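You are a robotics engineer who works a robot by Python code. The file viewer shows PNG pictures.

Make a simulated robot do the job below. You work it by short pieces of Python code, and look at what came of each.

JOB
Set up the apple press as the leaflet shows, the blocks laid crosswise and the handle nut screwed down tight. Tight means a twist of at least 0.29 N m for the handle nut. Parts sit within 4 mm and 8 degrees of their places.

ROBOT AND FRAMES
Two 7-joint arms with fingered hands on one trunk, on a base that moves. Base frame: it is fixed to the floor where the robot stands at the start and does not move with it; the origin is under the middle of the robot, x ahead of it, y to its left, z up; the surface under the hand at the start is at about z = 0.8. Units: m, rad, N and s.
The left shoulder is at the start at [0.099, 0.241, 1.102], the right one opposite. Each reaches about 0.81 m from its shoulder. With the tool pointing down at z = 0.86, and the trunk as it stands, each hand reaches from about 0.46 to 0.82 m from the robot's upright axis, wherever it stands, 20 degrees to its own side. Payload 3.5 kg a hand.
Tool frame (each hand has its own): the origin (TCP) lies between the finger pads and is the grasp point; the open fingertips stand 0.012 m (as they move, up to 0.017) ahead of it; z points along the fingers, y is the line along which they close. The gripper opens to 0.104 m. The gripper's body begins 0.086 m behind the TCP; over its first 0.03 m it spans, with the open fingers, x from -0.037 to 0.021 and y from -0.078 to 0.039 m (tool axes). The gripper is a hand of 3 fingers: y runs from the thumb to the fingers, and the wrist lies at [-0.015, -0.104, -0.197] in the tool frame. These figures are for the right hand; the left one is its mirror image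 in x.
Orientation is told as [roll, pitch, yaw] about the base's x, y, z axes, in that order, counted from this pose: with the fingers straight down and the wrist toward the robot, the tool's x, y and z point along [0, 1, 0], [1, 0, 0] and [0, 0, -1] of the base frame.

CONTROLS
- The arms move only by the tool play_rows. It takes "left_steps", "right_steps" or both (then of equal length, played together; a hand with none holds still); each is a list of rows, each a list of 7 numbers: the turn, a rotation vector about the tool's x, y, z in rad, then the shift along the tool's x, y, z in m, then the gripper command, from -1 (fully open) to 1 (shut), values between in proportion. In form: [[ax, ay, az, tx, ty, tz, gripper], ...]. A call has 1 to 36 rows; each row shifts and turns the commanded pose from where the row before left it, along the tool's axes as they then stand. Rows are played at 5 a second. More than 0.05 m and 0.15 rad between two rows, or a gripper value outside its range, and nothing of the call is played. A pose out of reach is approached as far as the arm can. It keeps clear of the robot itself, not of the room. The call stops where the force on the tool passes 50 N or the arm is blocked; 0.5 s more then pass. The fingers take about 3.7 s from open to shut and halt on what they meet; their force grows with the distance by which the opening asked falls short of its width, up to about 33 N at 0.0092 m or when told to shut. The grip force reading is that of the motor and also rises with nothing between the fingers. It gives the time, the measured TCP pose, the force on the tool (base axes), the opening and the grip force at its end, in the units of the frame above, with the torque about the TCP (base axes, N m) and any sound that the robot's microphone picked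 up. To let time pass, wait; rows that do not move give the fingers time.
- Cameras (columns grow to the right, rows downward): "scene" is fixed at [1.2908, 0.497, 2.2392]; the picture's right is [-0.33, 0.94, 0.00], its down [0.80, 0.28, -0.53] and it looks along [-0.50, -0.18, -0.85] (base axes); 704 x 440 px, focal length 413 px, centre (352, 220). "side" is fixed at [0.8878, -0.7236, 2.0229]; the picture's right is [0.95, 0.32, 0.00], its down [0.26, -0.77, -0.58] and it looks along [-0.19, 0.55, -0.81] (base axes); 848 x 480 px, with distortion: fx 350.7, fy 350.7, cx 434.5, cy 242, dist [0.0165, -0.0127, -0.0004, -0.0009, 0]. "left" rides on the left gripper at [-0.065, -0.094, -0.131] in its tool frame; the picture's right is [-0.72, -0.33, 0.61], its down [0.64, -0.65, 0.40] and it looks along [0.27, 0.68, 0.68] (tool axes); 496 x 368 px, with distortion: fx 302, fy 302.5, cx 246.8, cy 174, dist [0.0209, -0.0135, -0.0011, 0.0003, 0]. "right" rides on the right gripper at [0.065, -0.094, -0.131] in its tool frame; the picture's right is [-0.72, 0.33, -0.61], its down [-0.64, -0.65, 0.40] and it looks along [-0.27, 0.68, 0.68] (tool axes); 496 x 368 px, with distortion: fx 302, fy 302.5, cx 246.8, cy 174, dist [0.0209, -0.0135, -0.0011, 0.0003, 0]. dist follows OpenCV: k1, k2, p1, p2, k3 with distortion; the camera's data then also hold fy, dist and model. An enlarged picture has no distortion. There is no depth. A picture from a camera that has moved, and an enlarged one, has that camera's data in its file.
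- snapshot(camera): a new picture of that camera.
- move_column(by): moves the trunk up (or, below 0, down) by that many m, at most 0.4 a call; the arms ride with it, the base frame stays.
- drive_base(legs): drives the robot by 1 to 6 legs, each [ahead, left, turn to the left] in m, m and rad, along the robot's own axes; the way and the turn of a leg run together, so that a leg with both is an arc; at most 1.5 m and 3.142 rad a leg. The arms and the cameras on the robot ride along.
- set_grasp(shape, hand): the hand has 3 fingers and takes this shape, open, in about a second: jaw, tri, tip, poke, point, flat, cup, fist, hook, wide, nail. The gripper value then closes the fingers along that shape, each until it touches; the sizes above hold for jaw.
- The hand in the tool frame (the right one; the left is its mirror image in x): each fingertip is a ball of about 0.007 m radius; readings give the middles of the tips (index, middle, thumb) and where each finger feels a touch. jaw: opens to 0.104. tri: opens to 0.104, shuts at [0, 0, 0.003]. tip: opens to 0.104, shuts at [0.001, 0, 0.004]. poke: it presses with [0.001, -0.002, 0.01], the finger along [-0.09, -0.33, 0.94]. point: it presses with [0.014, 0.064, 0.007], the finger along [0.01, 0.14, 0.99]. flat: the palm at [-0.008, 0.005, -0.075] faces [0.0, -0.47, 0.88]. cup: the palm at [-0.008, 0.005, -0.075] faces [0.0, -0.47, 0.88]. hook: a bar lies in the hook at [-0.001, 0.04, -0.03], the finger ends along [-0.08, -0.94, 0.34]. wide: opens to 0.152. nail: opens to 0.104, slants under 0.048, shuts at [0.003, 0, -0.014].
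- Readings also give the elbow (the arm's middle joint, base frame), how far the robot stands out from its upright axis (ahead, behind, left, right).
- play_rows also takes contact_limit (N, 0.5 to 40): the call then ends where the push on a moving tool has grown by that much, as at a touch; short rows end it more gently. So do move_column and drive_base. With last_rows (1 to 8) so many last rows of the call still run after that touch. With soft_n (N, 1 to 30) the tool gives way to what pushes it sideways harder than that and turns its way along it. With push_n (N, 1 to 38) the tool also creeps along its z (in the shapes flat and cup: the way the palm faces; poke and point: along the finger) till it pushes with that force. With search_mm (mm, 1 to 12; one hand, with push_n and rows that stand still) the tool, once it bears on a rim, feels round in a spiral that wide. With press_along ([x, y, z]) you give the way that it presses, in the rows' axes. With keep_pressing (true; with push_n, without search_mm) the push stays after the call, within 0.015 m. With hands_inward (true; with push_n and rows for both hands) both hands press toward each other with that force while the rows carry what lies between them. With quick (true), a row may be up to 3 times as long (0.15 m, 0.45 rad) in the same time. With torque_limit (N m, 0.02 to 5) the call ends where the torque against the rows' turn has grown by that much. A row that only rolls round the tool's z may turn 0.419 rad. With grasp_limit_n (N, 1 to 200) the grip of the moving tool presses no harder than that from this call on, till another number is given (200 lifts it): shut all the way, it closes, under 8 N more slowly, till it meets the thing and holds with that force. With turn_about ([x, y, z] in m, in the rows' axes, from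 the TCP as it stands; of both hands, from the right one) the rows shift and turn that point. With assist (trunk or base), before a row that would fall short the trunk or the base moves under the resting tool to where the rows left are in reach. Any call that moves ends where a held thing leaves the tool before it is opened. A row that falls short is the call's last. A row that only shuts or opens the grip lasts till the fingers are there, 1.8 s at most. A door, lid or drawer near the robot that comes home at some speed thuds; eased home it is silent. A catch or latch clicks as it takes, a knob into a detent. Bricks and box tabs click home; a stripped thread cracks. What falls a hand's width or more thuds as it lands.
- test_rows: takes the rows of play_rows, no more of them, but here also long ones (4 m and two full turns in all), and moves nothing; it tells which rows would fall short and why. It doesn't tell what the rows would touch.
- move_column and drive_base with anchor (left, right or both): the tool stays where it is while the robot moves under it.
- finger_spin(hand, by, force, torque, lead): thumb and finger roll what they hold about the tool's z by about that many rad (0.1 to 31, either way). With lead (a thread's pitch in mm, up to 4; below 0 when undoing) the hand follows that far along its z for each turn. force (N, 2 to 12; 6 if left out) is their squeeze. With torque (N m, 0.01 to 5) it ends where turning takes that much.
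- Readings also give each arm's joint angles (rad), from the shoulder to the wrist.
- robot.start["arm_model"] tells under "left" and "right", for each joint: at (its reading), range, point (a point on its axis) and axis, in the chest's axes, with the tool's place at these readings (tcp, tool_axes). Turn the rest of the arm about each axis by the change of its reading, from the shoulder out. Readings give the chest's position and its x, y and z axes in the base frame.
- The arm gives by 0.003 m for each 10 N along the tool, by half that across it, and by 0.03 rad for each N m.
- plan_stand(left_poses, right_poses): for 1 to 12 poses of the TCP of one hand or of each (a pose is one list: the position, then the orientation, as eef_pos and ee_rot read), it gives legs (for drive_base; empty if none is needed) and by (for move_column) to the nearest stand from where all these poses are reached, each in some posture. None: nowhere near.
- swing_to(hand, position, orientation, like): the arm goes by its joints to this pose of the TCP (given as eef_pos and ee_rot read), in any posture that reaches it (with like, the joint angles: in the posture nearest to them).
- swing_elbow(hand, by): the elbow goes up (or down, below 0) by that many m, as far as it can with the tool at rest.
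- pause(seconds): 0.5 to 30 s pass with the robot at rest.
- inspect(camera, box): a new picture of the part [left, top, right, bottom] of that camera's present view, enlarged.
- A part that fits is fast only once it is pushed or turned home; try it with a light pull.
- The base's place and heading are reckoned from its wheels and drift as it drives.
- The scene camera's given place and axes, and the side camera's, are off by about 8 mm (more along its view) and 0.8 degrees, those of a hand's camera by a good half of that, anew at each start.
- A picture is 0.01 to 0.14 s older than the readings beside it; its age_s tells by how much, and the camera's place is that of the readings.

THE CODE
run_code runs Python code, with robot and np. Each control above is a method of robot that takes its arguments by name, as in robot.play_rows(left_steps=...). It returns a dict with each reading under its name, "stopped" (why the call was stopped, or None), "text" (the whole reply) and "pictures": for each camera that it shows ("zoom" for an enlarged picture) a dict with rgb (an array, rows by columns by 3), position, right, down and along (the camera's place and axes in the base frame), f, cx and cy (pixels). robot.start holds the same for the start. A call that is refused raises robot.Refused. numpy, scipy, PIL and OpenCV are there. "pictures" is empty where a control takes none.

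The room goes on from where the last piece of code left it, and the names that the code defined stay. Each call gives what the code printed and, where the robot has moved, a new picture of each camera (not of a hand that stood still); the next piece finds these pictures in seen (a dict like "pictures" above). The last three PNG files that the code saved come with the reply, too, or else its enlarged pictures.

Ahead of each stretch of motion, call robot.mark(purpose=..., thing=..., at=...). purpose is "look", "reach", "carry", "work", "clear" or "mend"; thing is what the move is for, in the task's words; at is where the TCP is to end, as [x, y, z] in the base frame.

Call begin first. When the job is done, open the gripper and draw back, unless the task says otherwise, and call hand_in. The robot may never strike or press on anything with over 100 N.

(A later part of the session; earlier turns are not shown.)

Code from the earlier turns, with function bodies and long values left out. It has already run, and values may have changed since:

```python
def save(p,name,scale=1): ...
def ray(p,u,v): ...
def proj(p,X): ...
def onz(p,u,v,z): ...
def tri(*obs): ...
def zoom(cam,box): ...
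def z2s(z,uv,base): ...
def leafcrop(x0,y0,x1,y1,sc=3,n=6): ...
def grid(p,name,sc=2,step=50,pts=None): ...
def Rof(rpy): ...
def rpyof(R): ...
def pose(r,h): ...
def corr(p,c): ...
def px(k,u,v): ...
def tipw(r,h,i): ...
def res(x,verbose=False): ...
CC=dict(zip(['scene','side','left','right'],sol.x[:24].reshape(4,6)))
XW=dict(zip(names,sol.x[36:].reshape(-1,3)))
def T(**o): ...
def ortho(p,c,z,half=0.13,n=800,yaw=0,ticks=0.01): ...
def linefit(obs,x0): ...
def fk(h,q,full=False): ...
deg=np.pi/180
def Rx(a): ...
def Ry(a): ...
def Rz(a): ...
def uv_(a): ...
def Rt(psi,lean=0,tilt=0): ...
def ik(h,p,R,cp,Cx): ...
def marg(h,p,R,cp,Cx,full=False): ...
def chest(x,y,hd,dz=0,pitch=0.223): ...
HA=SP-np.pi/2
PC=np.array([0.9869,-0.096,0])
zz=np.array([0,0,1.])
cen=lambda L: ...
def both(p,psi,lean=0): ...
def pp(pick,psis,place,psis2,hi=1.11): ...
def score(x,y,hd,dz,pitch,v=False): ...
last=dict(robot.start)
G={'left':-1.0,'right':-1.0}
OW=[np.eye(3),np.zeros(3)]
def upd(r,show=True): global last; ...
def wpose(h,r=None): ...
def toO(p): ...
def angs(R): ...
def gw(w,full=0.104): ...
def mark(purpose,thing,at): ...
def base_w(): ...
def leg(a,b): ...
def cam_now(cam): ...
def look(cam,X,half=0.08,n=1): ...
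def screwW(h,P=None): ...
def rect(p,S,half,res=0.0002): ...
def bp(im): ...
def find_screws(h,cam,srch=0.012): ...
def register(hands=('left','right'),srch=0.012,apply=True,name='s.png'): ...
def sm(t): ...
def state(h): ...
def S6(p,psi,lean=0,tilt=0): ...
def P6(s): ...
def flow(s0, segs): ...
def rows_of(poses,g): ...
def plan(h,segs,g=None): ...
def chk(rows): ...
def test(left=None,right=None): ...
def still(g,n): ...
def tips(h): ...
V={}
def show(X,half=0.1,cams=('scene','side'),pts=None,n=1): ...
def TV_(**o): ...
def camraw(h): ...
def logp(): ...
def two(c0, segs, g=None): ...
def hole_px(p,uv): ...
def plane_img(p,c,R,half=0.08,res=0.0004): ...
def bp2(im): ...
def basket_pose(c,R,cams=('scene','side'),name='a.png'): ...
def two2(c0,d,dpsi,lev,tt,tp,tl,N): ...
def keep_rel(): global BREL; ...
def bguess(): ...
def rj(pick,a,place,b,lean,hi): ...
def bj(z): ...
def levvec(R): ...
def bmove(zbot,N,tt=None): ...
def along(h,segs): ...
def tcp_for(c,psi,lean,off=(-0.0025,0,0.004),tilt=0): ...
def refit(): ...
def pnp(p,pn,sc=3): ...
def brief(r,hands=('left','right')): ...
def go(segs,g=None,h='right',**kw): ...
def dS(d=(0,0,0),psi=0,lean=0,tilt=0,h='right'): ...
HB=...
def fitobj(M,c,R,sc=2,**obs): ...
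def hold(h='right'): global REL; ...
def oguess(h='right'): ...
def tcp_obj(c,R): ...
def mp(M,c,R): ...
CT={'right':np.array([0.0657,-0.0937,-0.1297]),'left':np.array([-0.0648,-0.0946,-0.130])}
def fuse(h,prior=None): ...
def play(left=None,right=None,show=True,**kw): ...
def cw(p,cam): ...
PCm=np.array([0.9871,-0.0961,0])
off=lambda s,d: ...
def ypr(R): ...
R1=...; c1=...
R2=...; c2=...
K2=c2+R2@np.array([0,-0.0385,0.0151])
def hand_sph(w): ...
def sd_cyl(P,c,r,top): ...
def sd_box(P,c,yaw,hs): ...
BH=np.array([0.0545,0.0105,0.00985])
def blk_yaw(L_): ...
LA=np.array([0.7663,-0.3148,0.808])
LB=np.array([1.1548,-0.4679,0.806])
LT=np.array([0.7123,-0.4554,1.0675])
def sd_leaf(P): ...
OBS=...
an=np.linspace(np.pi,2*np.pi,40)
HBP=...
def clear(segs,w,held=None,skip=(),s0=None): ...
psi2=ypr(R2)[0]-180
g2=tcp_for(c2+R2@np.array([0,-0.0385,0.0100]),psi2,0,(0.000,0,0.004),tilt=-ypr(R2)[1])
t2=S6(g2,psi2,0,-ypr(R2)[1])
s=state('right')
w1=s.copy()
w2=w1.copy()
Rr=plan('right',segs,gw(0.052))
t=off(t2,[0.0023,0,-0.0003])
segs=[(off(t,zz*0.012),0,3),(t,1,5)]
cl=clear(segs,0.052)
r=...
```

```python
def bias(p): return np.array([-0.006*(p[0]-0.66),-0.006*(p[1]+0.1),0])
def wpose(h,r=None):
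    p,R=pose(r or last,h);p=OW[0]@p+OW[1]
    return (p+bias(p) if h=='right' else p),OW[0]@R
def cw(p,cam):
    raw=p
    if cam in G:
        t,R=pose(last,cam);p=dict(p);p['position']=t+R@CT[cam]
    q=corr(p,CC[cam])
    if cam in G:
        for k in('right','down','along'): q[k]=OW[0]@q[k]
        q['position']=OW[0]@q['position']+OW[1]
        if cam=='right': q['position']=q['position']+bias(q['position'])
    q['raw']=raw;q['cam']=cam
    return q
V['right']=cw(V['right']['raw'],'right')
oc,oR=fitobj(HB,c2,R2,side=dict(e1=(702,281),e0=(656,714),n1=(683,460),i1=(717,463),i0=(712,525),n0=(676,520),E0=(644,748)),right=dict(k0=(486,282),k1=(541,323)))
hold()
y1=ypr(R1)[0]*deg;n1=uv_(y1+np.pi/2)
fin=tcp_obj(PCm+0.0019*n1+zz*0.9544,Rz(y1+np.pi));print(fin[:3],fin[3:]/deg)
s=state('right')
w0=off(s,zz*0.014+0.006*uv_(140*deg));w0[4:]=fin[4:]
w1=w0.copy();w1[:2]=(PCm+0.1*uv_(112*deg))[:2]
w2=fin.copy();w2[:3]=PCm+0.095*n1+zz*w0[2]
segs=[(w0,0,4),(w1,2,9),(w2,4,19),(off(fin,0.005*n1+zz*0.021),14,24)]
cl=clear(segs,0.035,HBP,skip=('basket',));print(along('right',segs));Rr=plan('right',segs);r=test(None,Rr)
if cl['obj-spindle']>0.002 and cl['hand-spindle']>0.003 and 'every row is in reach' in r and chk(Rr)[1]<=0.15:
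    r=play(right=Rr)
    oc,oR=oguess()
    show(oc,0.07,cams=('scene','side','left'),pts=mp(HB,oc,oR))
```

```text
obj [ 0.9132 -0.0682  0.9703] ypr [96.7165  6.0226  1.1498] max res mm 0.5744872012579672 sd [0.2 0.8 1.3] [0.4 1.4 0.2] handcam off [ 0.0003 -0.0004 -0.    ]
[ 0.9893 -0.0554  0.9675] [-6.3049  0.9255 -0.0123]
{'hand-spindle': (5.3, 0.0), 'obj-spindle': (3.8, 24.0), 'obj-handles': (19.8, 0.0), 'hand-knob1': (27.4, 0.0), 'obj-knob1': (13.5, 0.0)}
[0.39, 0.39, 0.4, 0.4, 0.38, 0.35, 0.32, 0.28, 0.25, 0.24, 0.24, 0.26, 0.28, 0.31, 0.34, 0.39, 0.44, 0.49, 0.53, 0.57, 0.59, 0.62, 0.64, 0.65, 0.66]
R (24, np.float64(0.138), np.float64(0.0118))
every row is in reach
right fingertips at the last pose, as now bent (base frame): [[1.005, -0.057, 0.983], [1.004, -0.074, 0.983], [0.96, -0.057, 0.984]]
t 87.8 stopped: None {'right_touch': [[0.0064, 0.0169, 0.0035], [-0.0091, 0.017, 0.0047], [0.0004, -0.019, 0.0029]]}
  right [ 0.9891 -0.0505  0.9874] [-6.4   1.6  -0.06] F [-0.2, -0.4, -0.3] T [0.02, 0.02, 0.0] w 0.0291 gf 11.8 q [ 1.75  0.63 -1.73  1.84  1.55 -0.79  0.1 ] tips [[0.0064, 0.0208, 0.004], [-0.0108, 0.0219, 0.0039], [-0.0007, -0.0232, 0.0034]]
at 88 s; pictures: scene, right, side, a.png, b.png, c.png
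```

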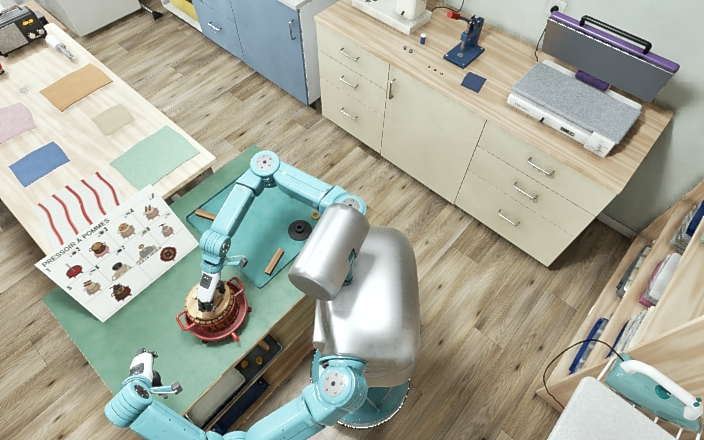

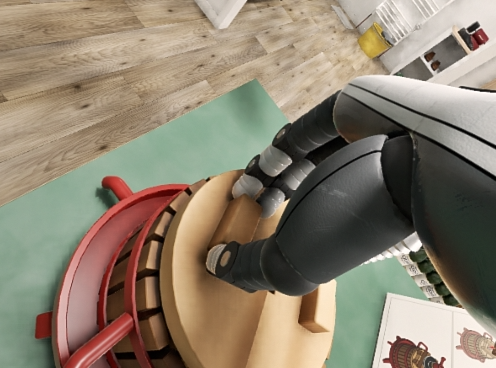

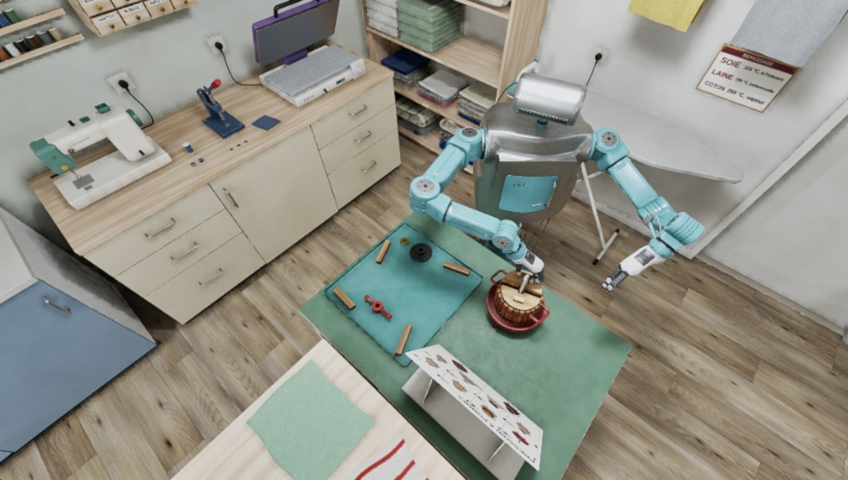

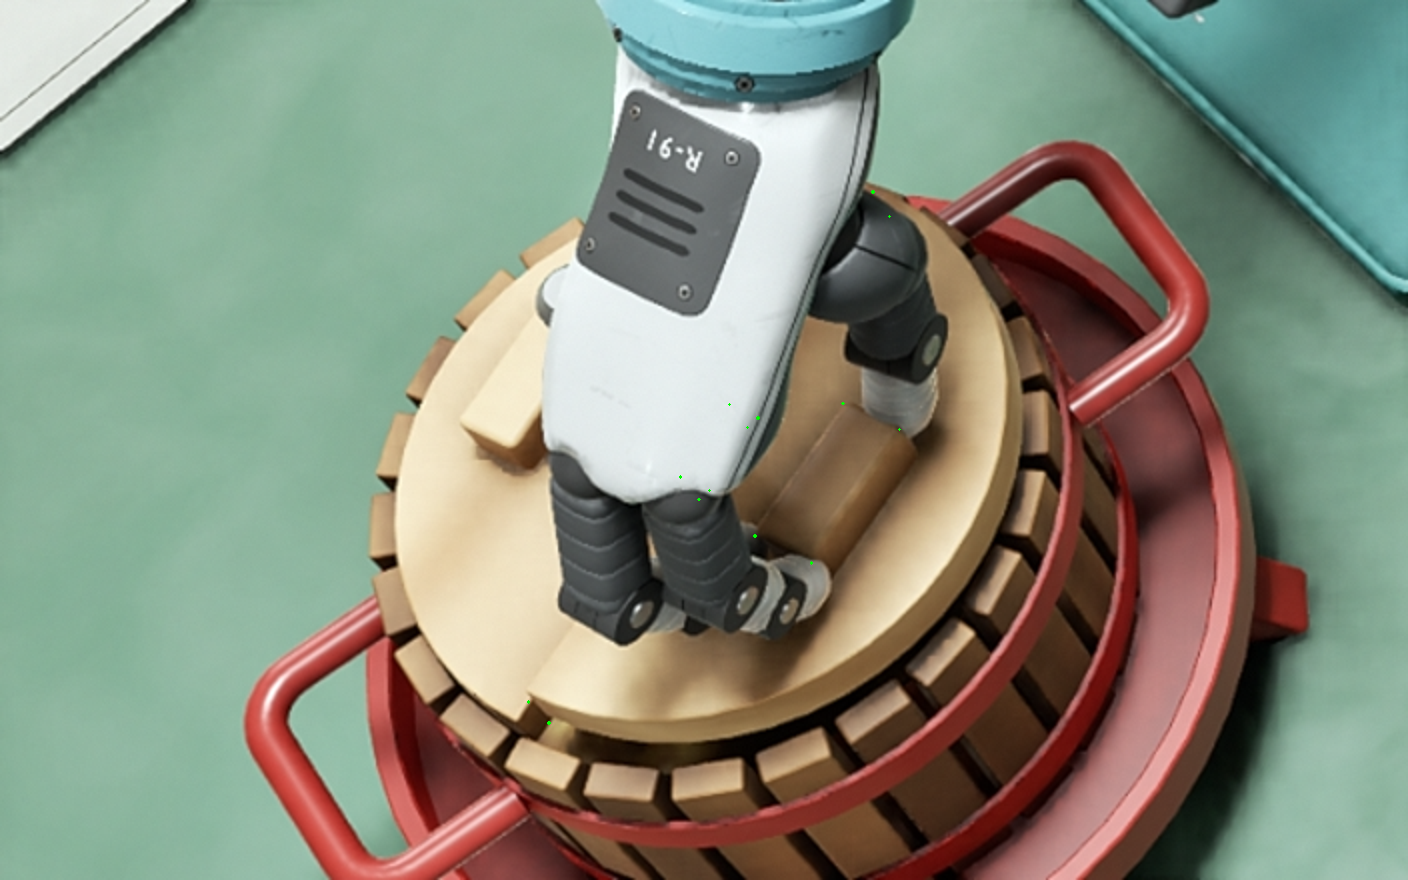

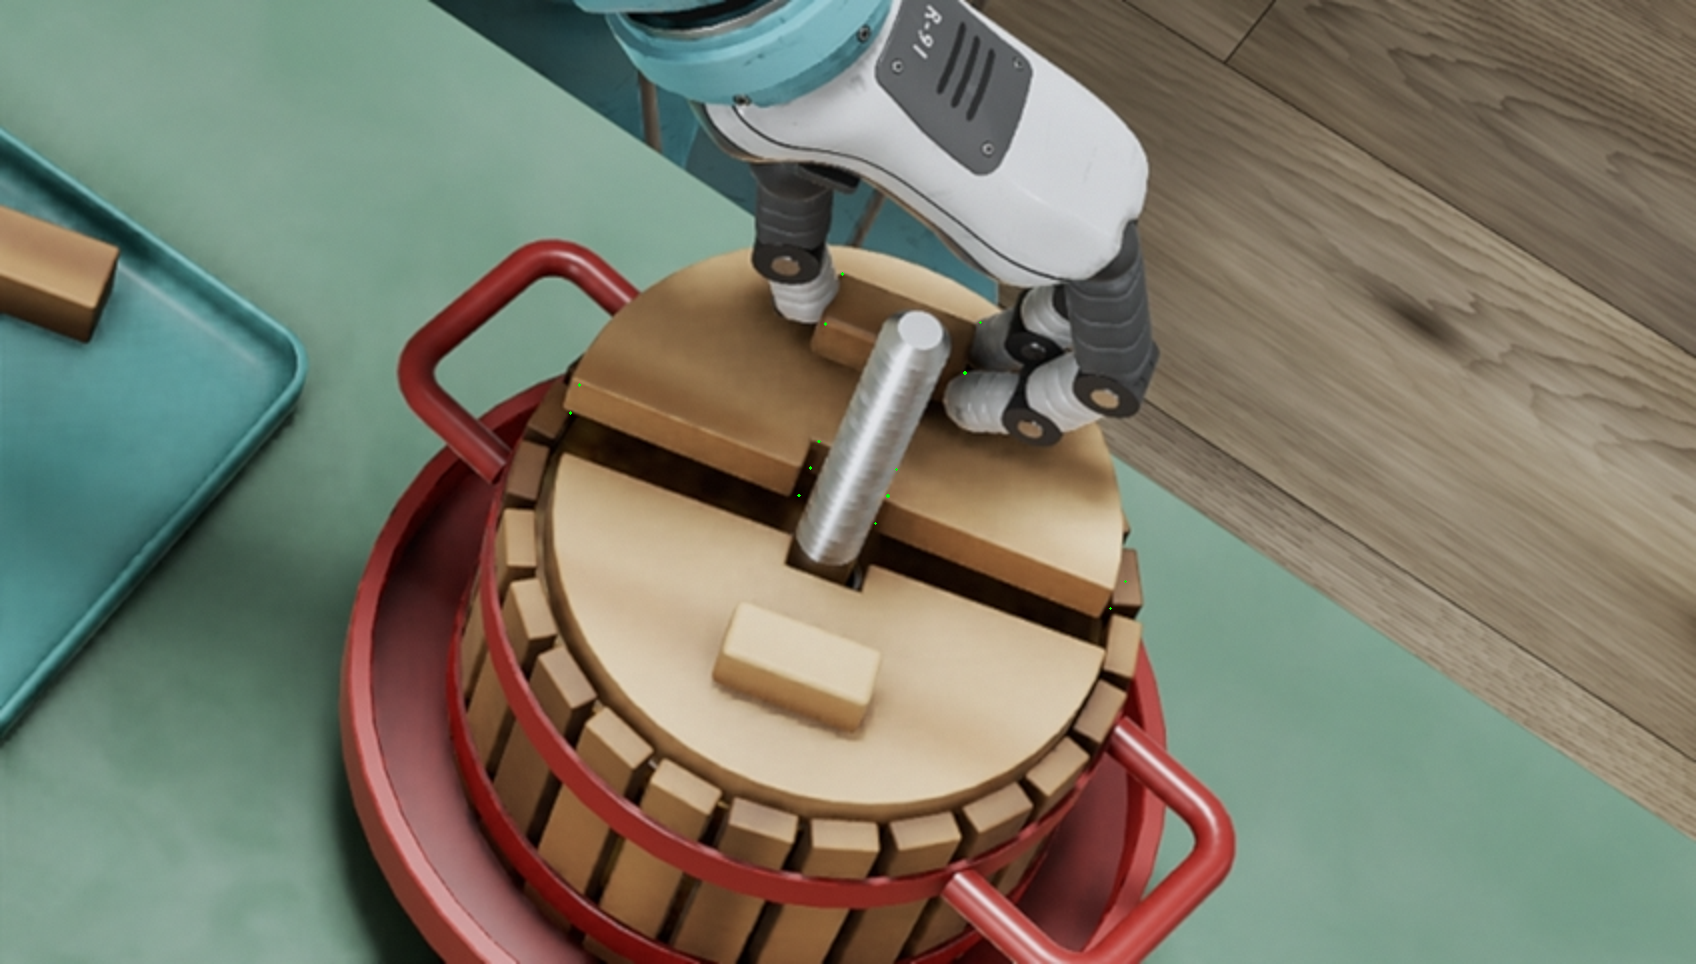

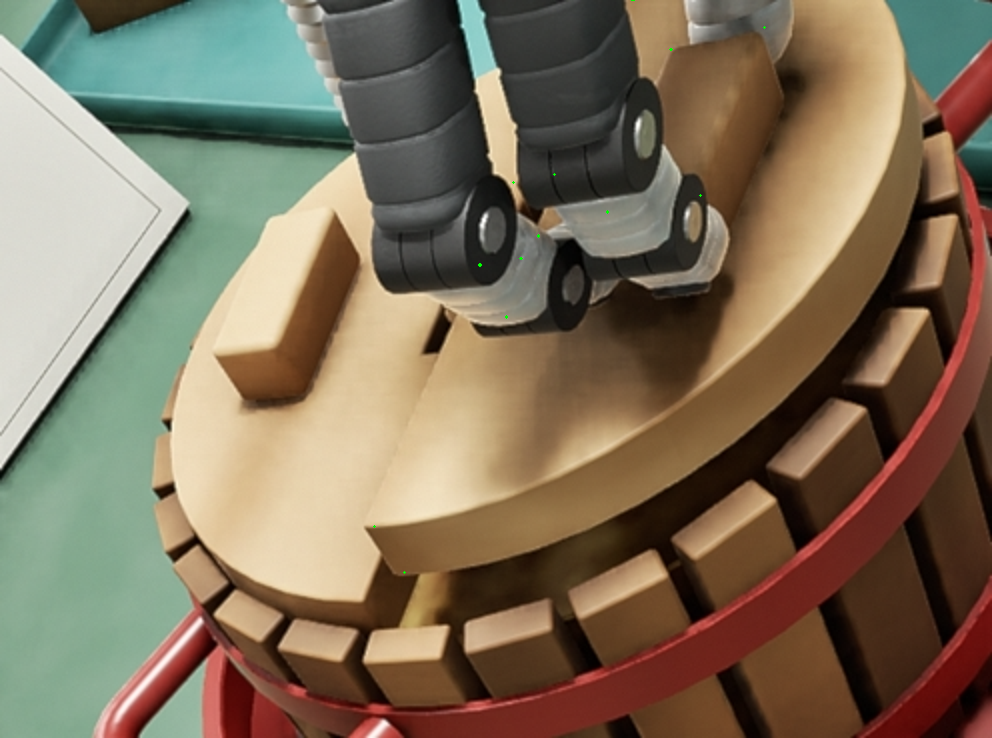

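```python
oc,oR=fitobj(HB,oc,oR,scene=dict(e0=(527,692)),side=dict(e1=(573,379),E1=(563,407),e0=(1116,589),E0=(1100,617),n1=(802,466),N1=(791,496),i1=(811,439)),left=dict(e0=(365,526),E0=(394,573)))
c1,R1=fitobj(HB,c1,R1,scene=dict(e1=(512,720)),side=dict(e0=(561,452),e1=(1104,649),i0=(786,564),n0=(794,535),i1=(861,591),n1=(869,564)),left=dict(e1=(366,600),i1=(421,353)))
hold();y1=ypr(R1)[0]*deg;n1=uv_(y1+np.pi/2)
print(Rz(-y1)@(oc-PCm),Rz(-y1)@(c1-PCm))
fin=tcp_obj(PCm+0.0019*n1+zz*0.9544,Rz(y1+np.pi));print(fin[:3],fin[3:]/deg);s=state('right')
mid=fin.copy();mid[2]=s[2]-0.002
segs=[(mid,0,4),(off(fin,zz*0.001),3,11)]
cl=clear(segs,0.035,HBP,skip=('basket',))
if cl['hand-spindle']>0.003 and abs(fin[4])<4*deg:
    r=go(segs,contact_limit=4)
    oc,oR=oguess();print(Rz(-y1)@(oc-PCm))
    show(oc,0.07,cams=('side','left'),pts=mp(HB,oc,oR))
```

```text
obj [ 0.9852 -0.0892  0.9731] ypr [174.095   -0.0266   0.966 ] max res mm 0.4248553760171081 sd [0.1 0.8 1.3] [1.3 1.  0.7] handcam off [-0.0009  0.0005  0.0003]
obj [ 0.988  -0.0994  0.9579] ypr [-3.4241  1.3731  2.5074] max res mm 0.6053444293150634 sd [0.2 0.5 0.9] [4.8 0.6 0.3] handcam off [-0.001  -0.0002  0.0012]
[-0.0023  0.0067  0.9731] [ 0.0011 -0.0032  0.9579]
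[ 0.9894 -0.0556  0.9694] [-3.9208  2.5704 -0.0756]
{'hand-spindle': (2.0, 11.0), 'obj-spindle': (1.3, 1.6), 'hand-handles': (29.0, 11.0), 'obj-handles': (11.1, 11.0)}
at 88 s; pictures: none, as the robot has not moved
```

```python
fin[4]=0.7*deg;fin[3]=-4.3*deg;fin[1]+=0.0006
mid=fin.copy();mid[2]=s[2]-0.002
segs=[(mid,0,4),(off(fin,-zz*0.0005),3,11)]
cl=clear(segs,0.035,HBP,skip=('basket',))
if cl['hand-spindle']>0.003:
    r=go(segs,contact_limit=4)
    oc,oR=oguess();print(Rz(-y1)@(oc-PCm))
    show(oc,0.07,cams=('side','left'),pts=mp(HB,oc,oR))
```

```text
{'hand-spindle': (5.1, 11.0), 'obj-spindle': (1.1, 2.1), 'hand-handles': (27.9, 11.0), 'obj-handles': (9.1, 11.0)}
t 90.3 stopped: None {'right_touch': [[0.0058, 0.0174, 0.0047], [-0.0092, 0.017, 0.0036], [0.0004, -0.0194, 0.0026]]}
  right [ 0.9913 -0.0557  0.9713] [-4.11  0.34 -0.06] F [-0.6, 0.0, -1.4] T [0.01, -0.02, -0.02] w 0.0287 gf 11.8 q [ 1.73  0.61 -1.75  1.81  1.55 -0.76  0.03] tips [[0.0064, 0.0208, 0.004], [-0.0108, 0.0219, 0.0039], [-0.0007, -0.0232, 0.0034]]
[0.0017 0.0013 0.9578]
at 90 s; pictures: scene, right, side, a.png, b.png
```

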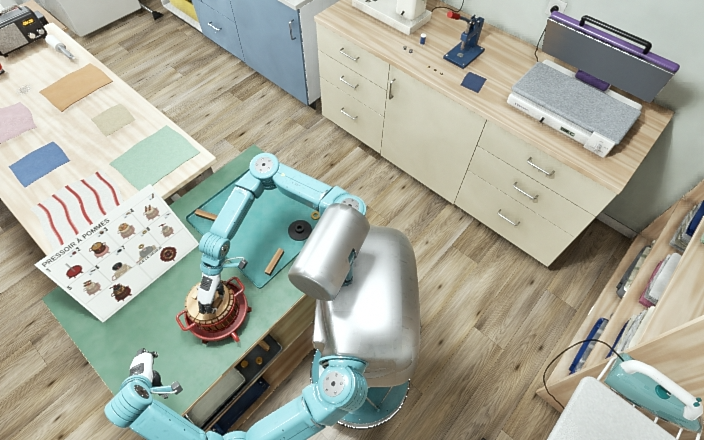

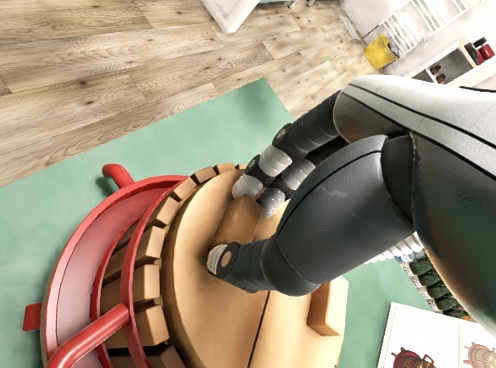

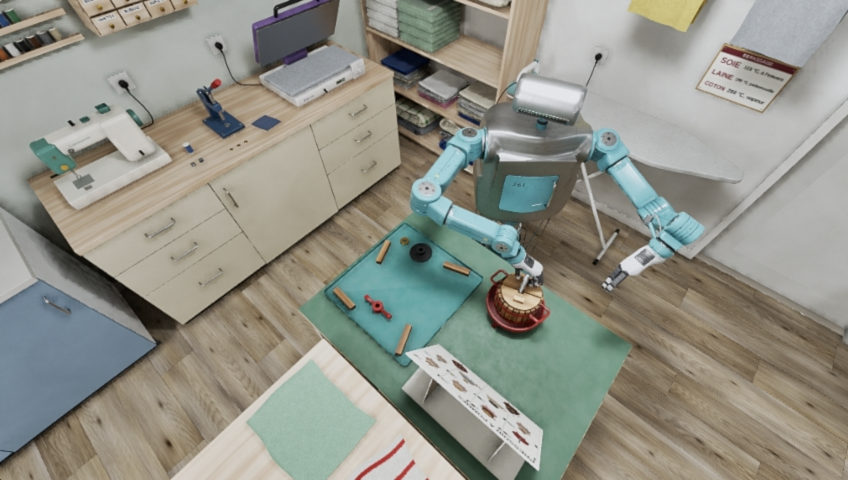

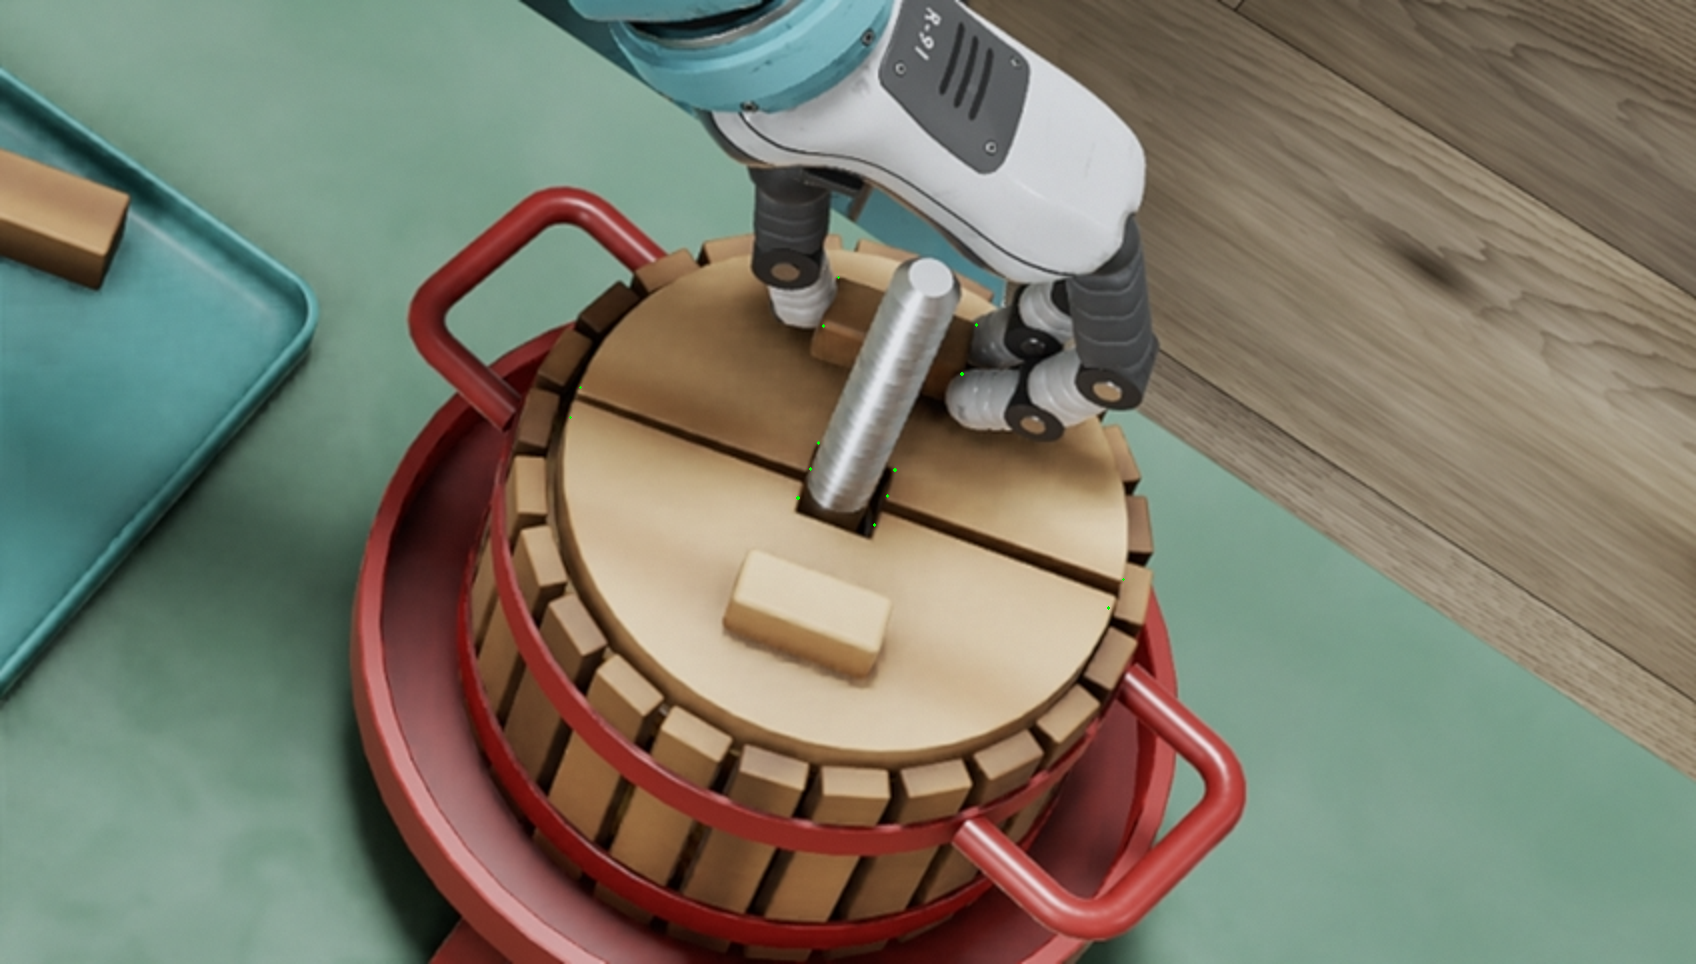

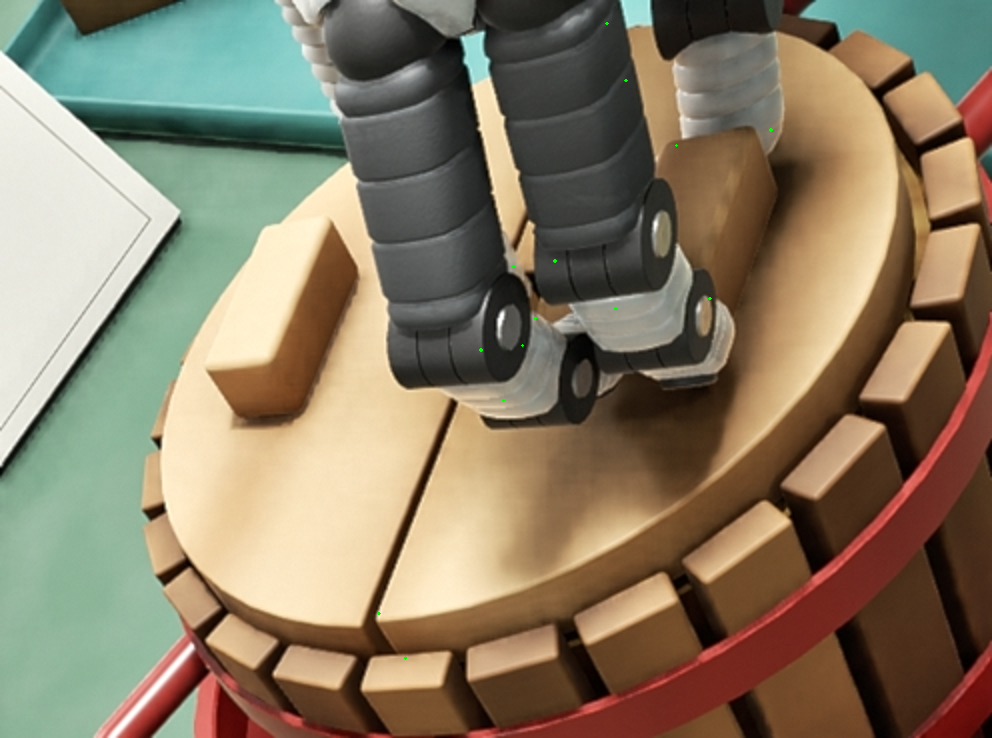

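```python
p,R=wpose('right');d0=Rz(y1)@np.array([-0.0011,0.0005,-0.0012]);ps=[]
for k in range(13):
    Q=Rz(-27.6*deg*sm(k/12));ps.append((PCm+Q@(p+d0*sm(k/3)-PCm),Q@R))
mark('mend','half boards',ps[-1][0])
r=play(right=rows_of(ps,1),contact_limit=5)
if r['stopped'] is None:
    p,R=wpose('right');ps=[]
    for k in range(5):
        Q=Rz(1.0*deg*sm(k/3));ps.append((PCm+Q@(p-zz*0.003*sm(k/4)-PCm),Q@R))
    r=play(right=rows_of(ps,1),contact_limit=4)
oc,oR=oguess();print(Rz(-HA)@(oc-PCm))
def topview(z,half=0.085,name='a.png',cams=('scene','side')):
    for c in cams: V[c]=look(c,PCm+zz*z,half,3)
    save(np.hstack([ortho(V[c],PCm,z,half,851,HA) for c in cams]),name)
topview(0.9544)
```

```text
t 93.3 stopped: None {'right_touch': [[0.0063, 0.0169, 0.0038], [-0.0089, 0.0179, 0.0036], [-0.0013, -0.019, 0.0022]]}
  right [ 1.0065 -0.0602  0.9683] [-31.67   0.4    0.  ] F [-0.4, -0.6, 1.3] T [0.01, -0.01, 0.08] w 0.0286 gf 12.2 q [ 1.74  0.54 -1.78  1.91  1.06 -0.92  0.89] tips [[0.0064, 0.0208, 0.004], [-0.0108, 0.0219, 0.0039], [-0.0011, -0.0241, 0.0031]]
t 94.3 stopped: None {'right_touch': [[0.006, 0.0171, 0.0039], [-0.0078, 0.0181, 0.0042], [0.0001, -0.0195, 0.0024]]}
  right [ 1.0063 -0.061   0.9687] [-30.64   0.4   -0.29] F [0.9, 0.5, 5.8] T [0.05, 0.03, -0.01] w 0.0287 gf 12.1 q [ 1.74  0.55 -1.78  1.91  1.07 -0.9   0.86] tips [[0.0064, 0.0208, 0.004], [-0.0108, 0.0219, 0.0039], [-0.0011, -0.0241, 0.0031]]
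[-0.0008  0.0008  0.9552]
at 94 s; pictures: scene, right, side, a.png
```

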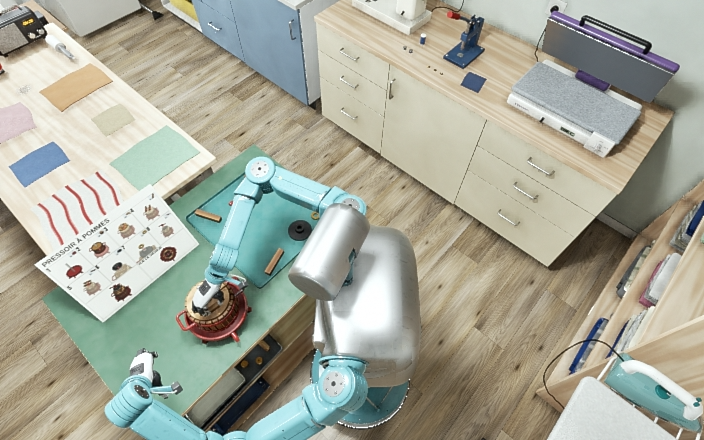

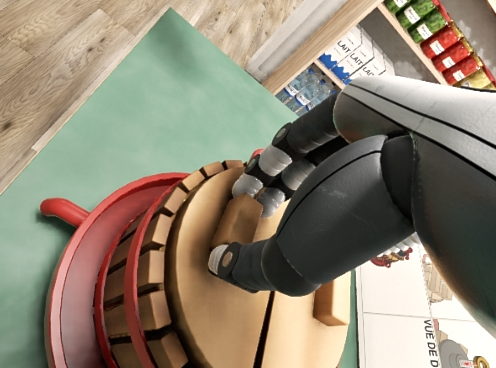

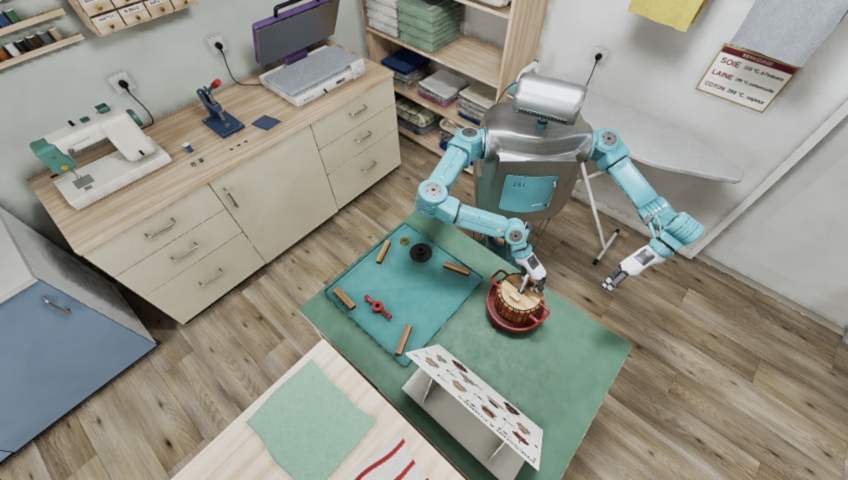

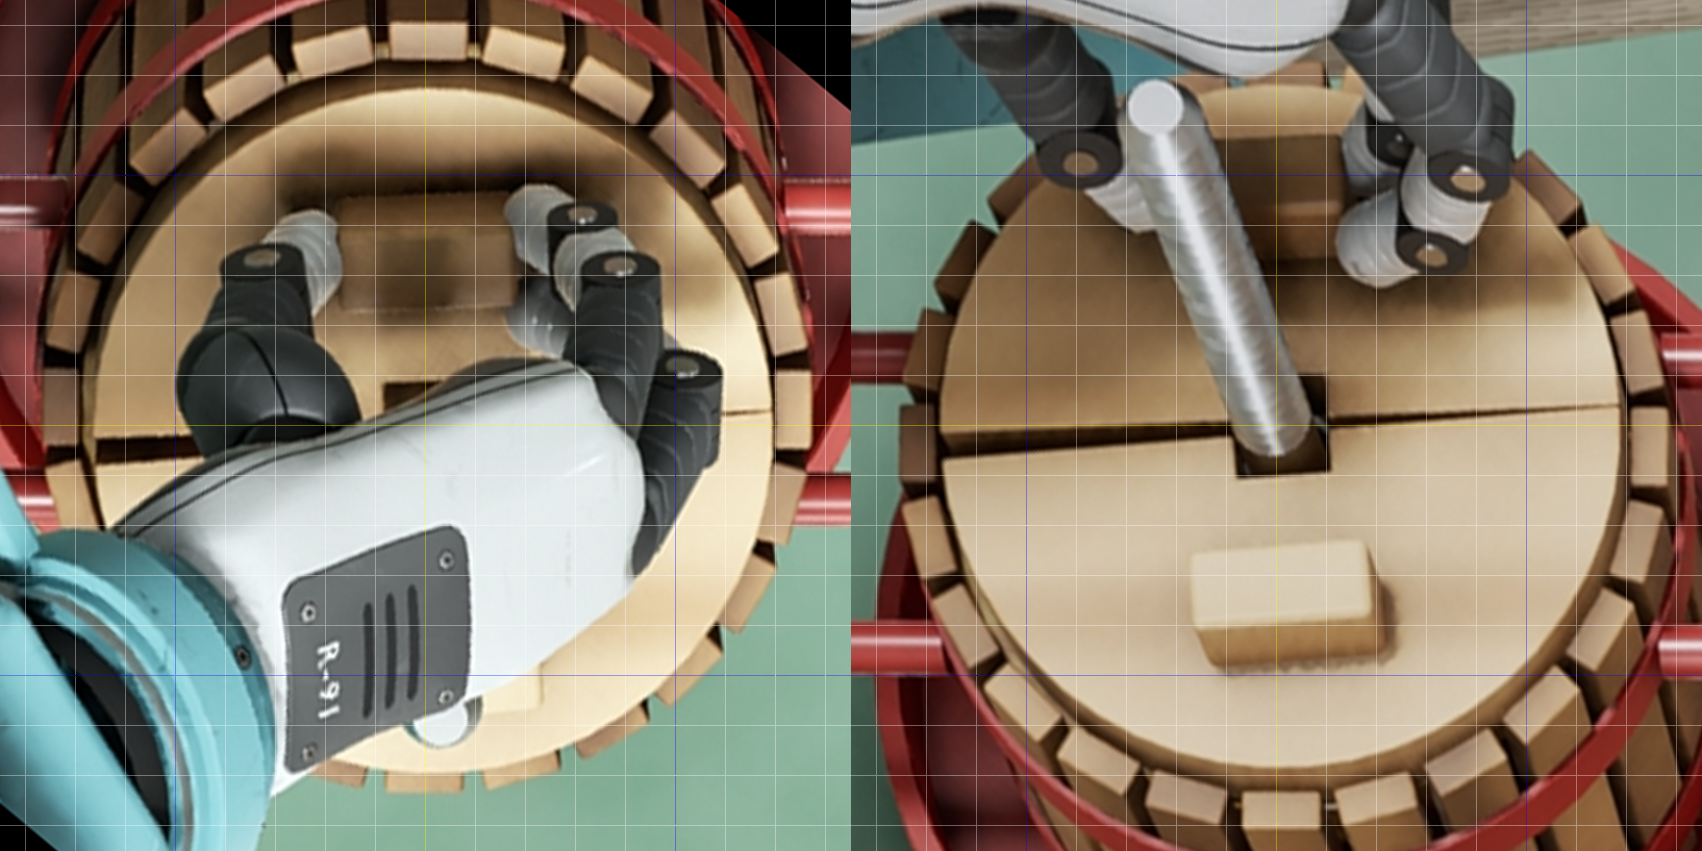

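```python
def spin(a,dz,N,nz=2,lim=5):
    p,R=wpose('right');ps=[]
    for k in range(N+1):
        Q=Rz(a*deg*sm((k-1)/(N-1)));ps.append((PCm+Q@(p+zz*dz*sm(k/nz)-PCm),Q@R))
    return play(right=rows_of(ps,G['right']),**({'contact_limit':lim} if lim else {}))
r=spin(-4.6,0.0042,6,lim=None)
topview(0.9544,cams=('side',))
```

```text
t 95.8 stopped: None {'right_touch': [[0.0058, 0.0175, 0.0041], [-0.0077, 0.0173, 0.0037], [0.0006, -0.0192, 0.0032]]}
  right [ 1.0097 -0.0625  0.97  ] [-35.34   0.4   -0.06] F [1.3, 0.1, -0.6] T [0.0, 0.01, 0.02] w 0.0287 gf 11.9 q [ 1.74  0.52 -1.76  1.9   1.03 -0.96  0.96] tips [[0.0061, 0.0218, 0.0029], [-0.0108, 0.0219, 0.0039], [0.0016, -0.0235, 0.0037]]
at 96 s; pictures: scene, right, side, a.png
```

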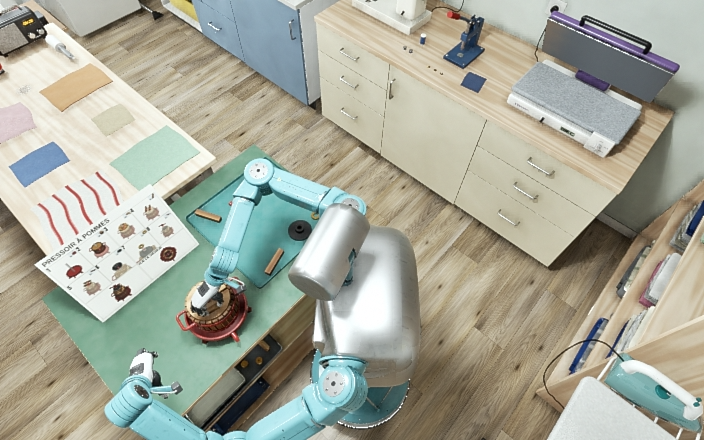

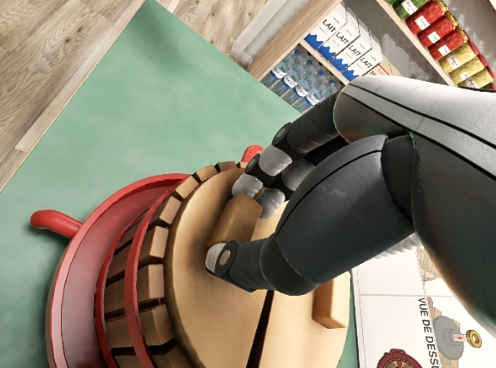

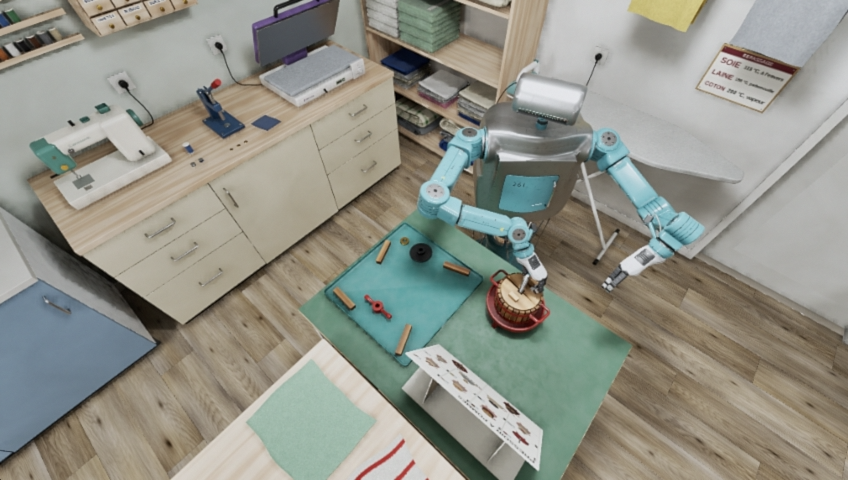

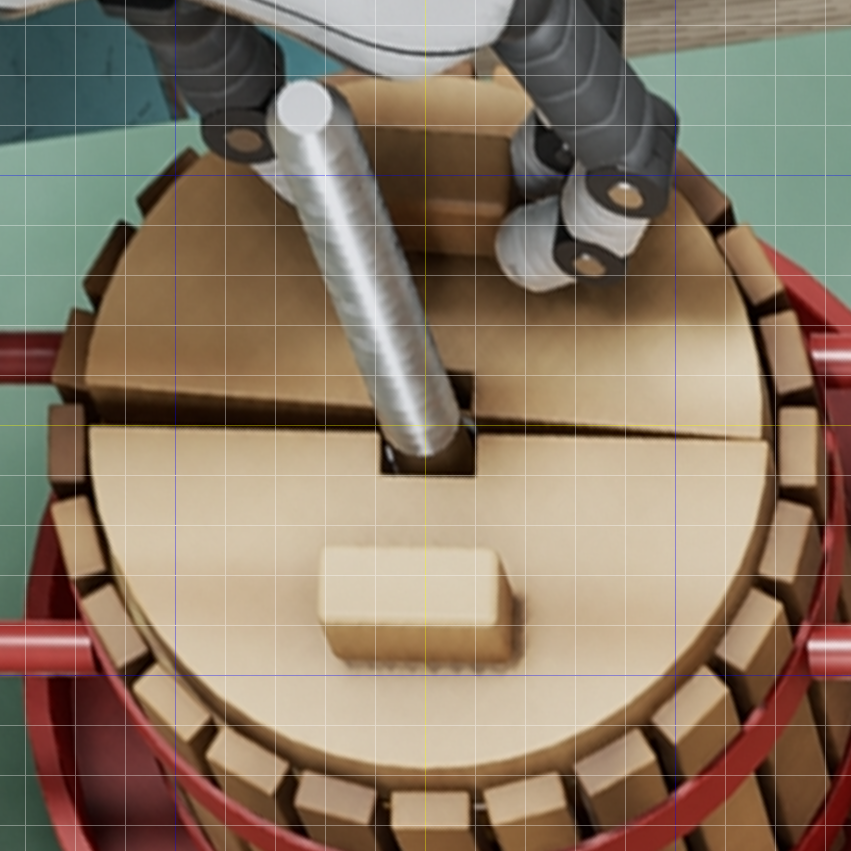

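```python
r=spin(3.2,-0.0013,4,nz=4,lim=None)
topview(0.9544,cams=('side',))
```

```text
t 96.8 stopped: None {'right_touch': [[0.0061, 0.0167, 0.004], [-0.0079, 0.0172, 0.004], [0.0011, -0.0194, 0.0033]]}
  right [ 1.0075 -0.0618  0.9693] [-32.42   0.4   -0.06] F [0.6, -0.2, 1.1] T [0.01, -0.01, -0.01] w 0.0287 gf 11.9 q [ 1.74  0.54 -1.77  1.9   1.06 -0.92  0.9 ] tips [[0.0061, 0.0218, 0.0029], [-0.0108, 0.0219, 0.0039], [-0.0006, -0.024, 0.0029]]
at 97 s; pictures: scene, side, a.png
```

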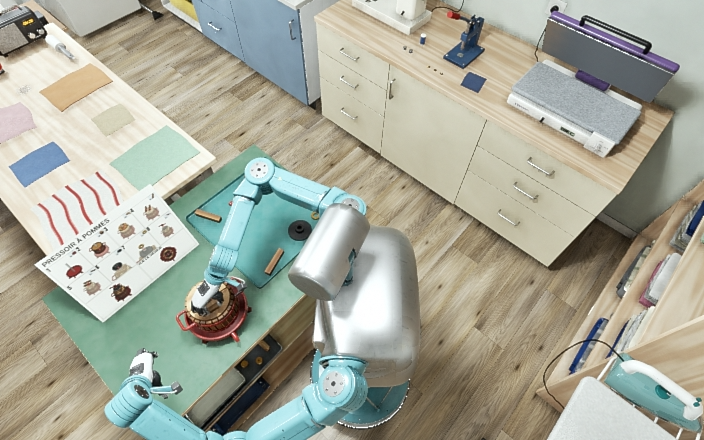

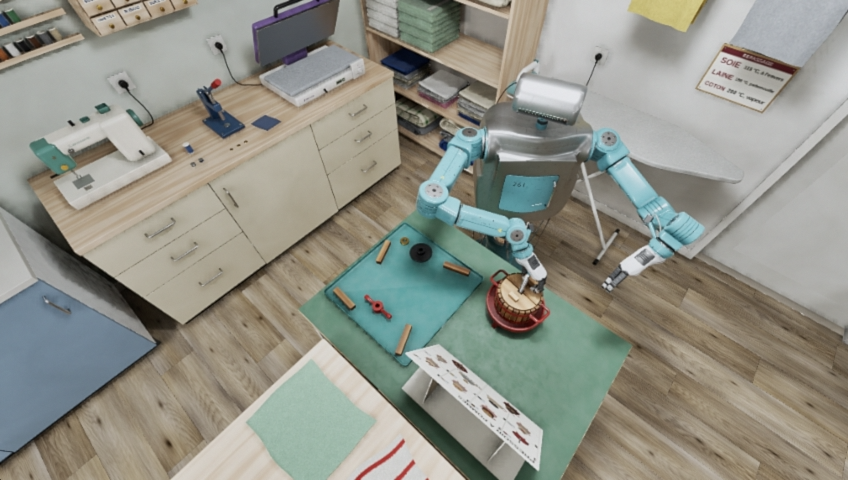

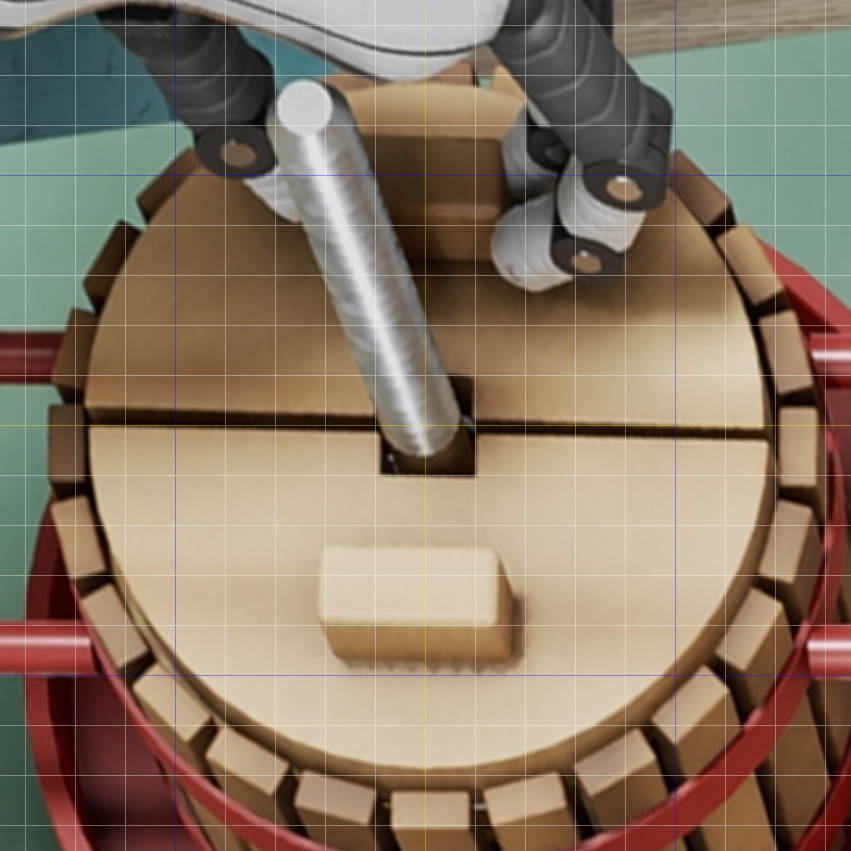

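```python
mark('clear','second half board',wpose('right')[0]+zz*0.04)
try:
    r=upd(robot.set_grasp(shape='wide',hand='right'),False);G['right']=-1.0
except robot.Refused as e:
    print('refused',e);r=play(right=still(gw(0.052),1));r=upd(robot.set_grasp(shape='wide',hand='right'),False);G['right']=-1.0
fuse('right');fuse('left');brief(last,['right'])
HA2=HA-1.0*deg;SP2=HA2+np.pi/2
c1=PCm-0.0017*uv_(SP2)+zz*0.9544;R1=Rz(HA2)
OBS['knob2']=lambda P:sd_box(P,PCm+0.0402*uv_(SP2)+zz*0.962,HA2,[0.0175,0.0077,0.0076])
OBS['boards']=lambda P:sd_cyl(P,PCm,0.068,0.9544)
psiA=(blk_yaw('A')/deg)%180-180;gA=tcp_for(cen('A')-zz*0.007,psiA,-8,(-0.002,0,0.003));tA=S6(gA,psiA,-8);print(tA)
s=state('right');w1=off(s,zz*0.035+0.035*uv_(75*deg))
w2=s.copy();w2[:3]=[0.80,-0.01,1.0]
segs=[(w1,0,5),(w2,2,12),(off(tA,zz*0.11),6,21),(off(tA,zz*0.03),15,24)]
cl=clear(segs,[0.13,0.15]);print(along('right',segs));Rr=plan('right',segs,gw(0.13,0.152));r=test(None,Rr)
```

```text
t 97.7 stopped: None {'left_mean force': [-0.08, -0.02, 0.05], 'left_touch': [[-0.006, 0.0387, -0.0119], [0.0109, 0.0379, -0.0136], [-0.0015, -0.0276, -0.0014]], 'right_mean force': [0.15, -0.1, 0.1], 'right_touch': [[0.0061, 0.0167, 0.004], [-0.0079, 0.0172, 0.004], [0.0011, -0.0194, 0.0033]]}
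  right [ 1.0071 -0.0615  0.9691] [-32.42   0.4   -0.06] F [-0.3, -0.5, 0.8] T [0.01, 0.0, -0.03] w 0.1481 gf 0.1 q [ 1.76  0.53 -1.79  1.9   1.06 -0.91  0.9 ] tips [[0.0058, 0.0802, -0.0137], [-0.0116, 0.0809, -0.0117], [0.0005, -0.0816, -0.0127]]
[ 0.4286 -0.0235  0.824  -1.5483 -0.1396  0.    ]
{'hand-spindle': (1.1, 6.5), 'hand-basket': (7.1, 0.0), 'hand-handles': (28.1, 0.0), 'hand-A': (20.3, 24.0), 'hand-knob2': (21.4, 6.5), 'hand-boards': (6.4, 0.0)}
[0.59, 0.58, 0.56, 0.51, 0.44, 0.36, 0.28, 0.19, 0.1, 0.02, -0.03, -0.04, -0.04, -0.02, 0.02, 0.06, 0.12, 0.18, 0.24, 0.3, 0.35, 0.38, 0.4, 0.41, 0.42]
R (24, np.float64(0.099), np.float64(0.051))
right hand would fall short: row 10, 11, 12, 13, 14 (row 10: joint 4 at its end (1 is at the shoulder); short by 0.009 m and 0.017 rad; another posture of the arm reaches the last pose; with assist the robot looks for a place from which the rows are in reach)
right fingertips at the last pose, as now bent (base frame): [[0.432, -0.111, 0.866], [0.415, -0.113, 0.868], [0.424, 0.051, 0.867]]
at 98 s; pictures: scene, right, side
```

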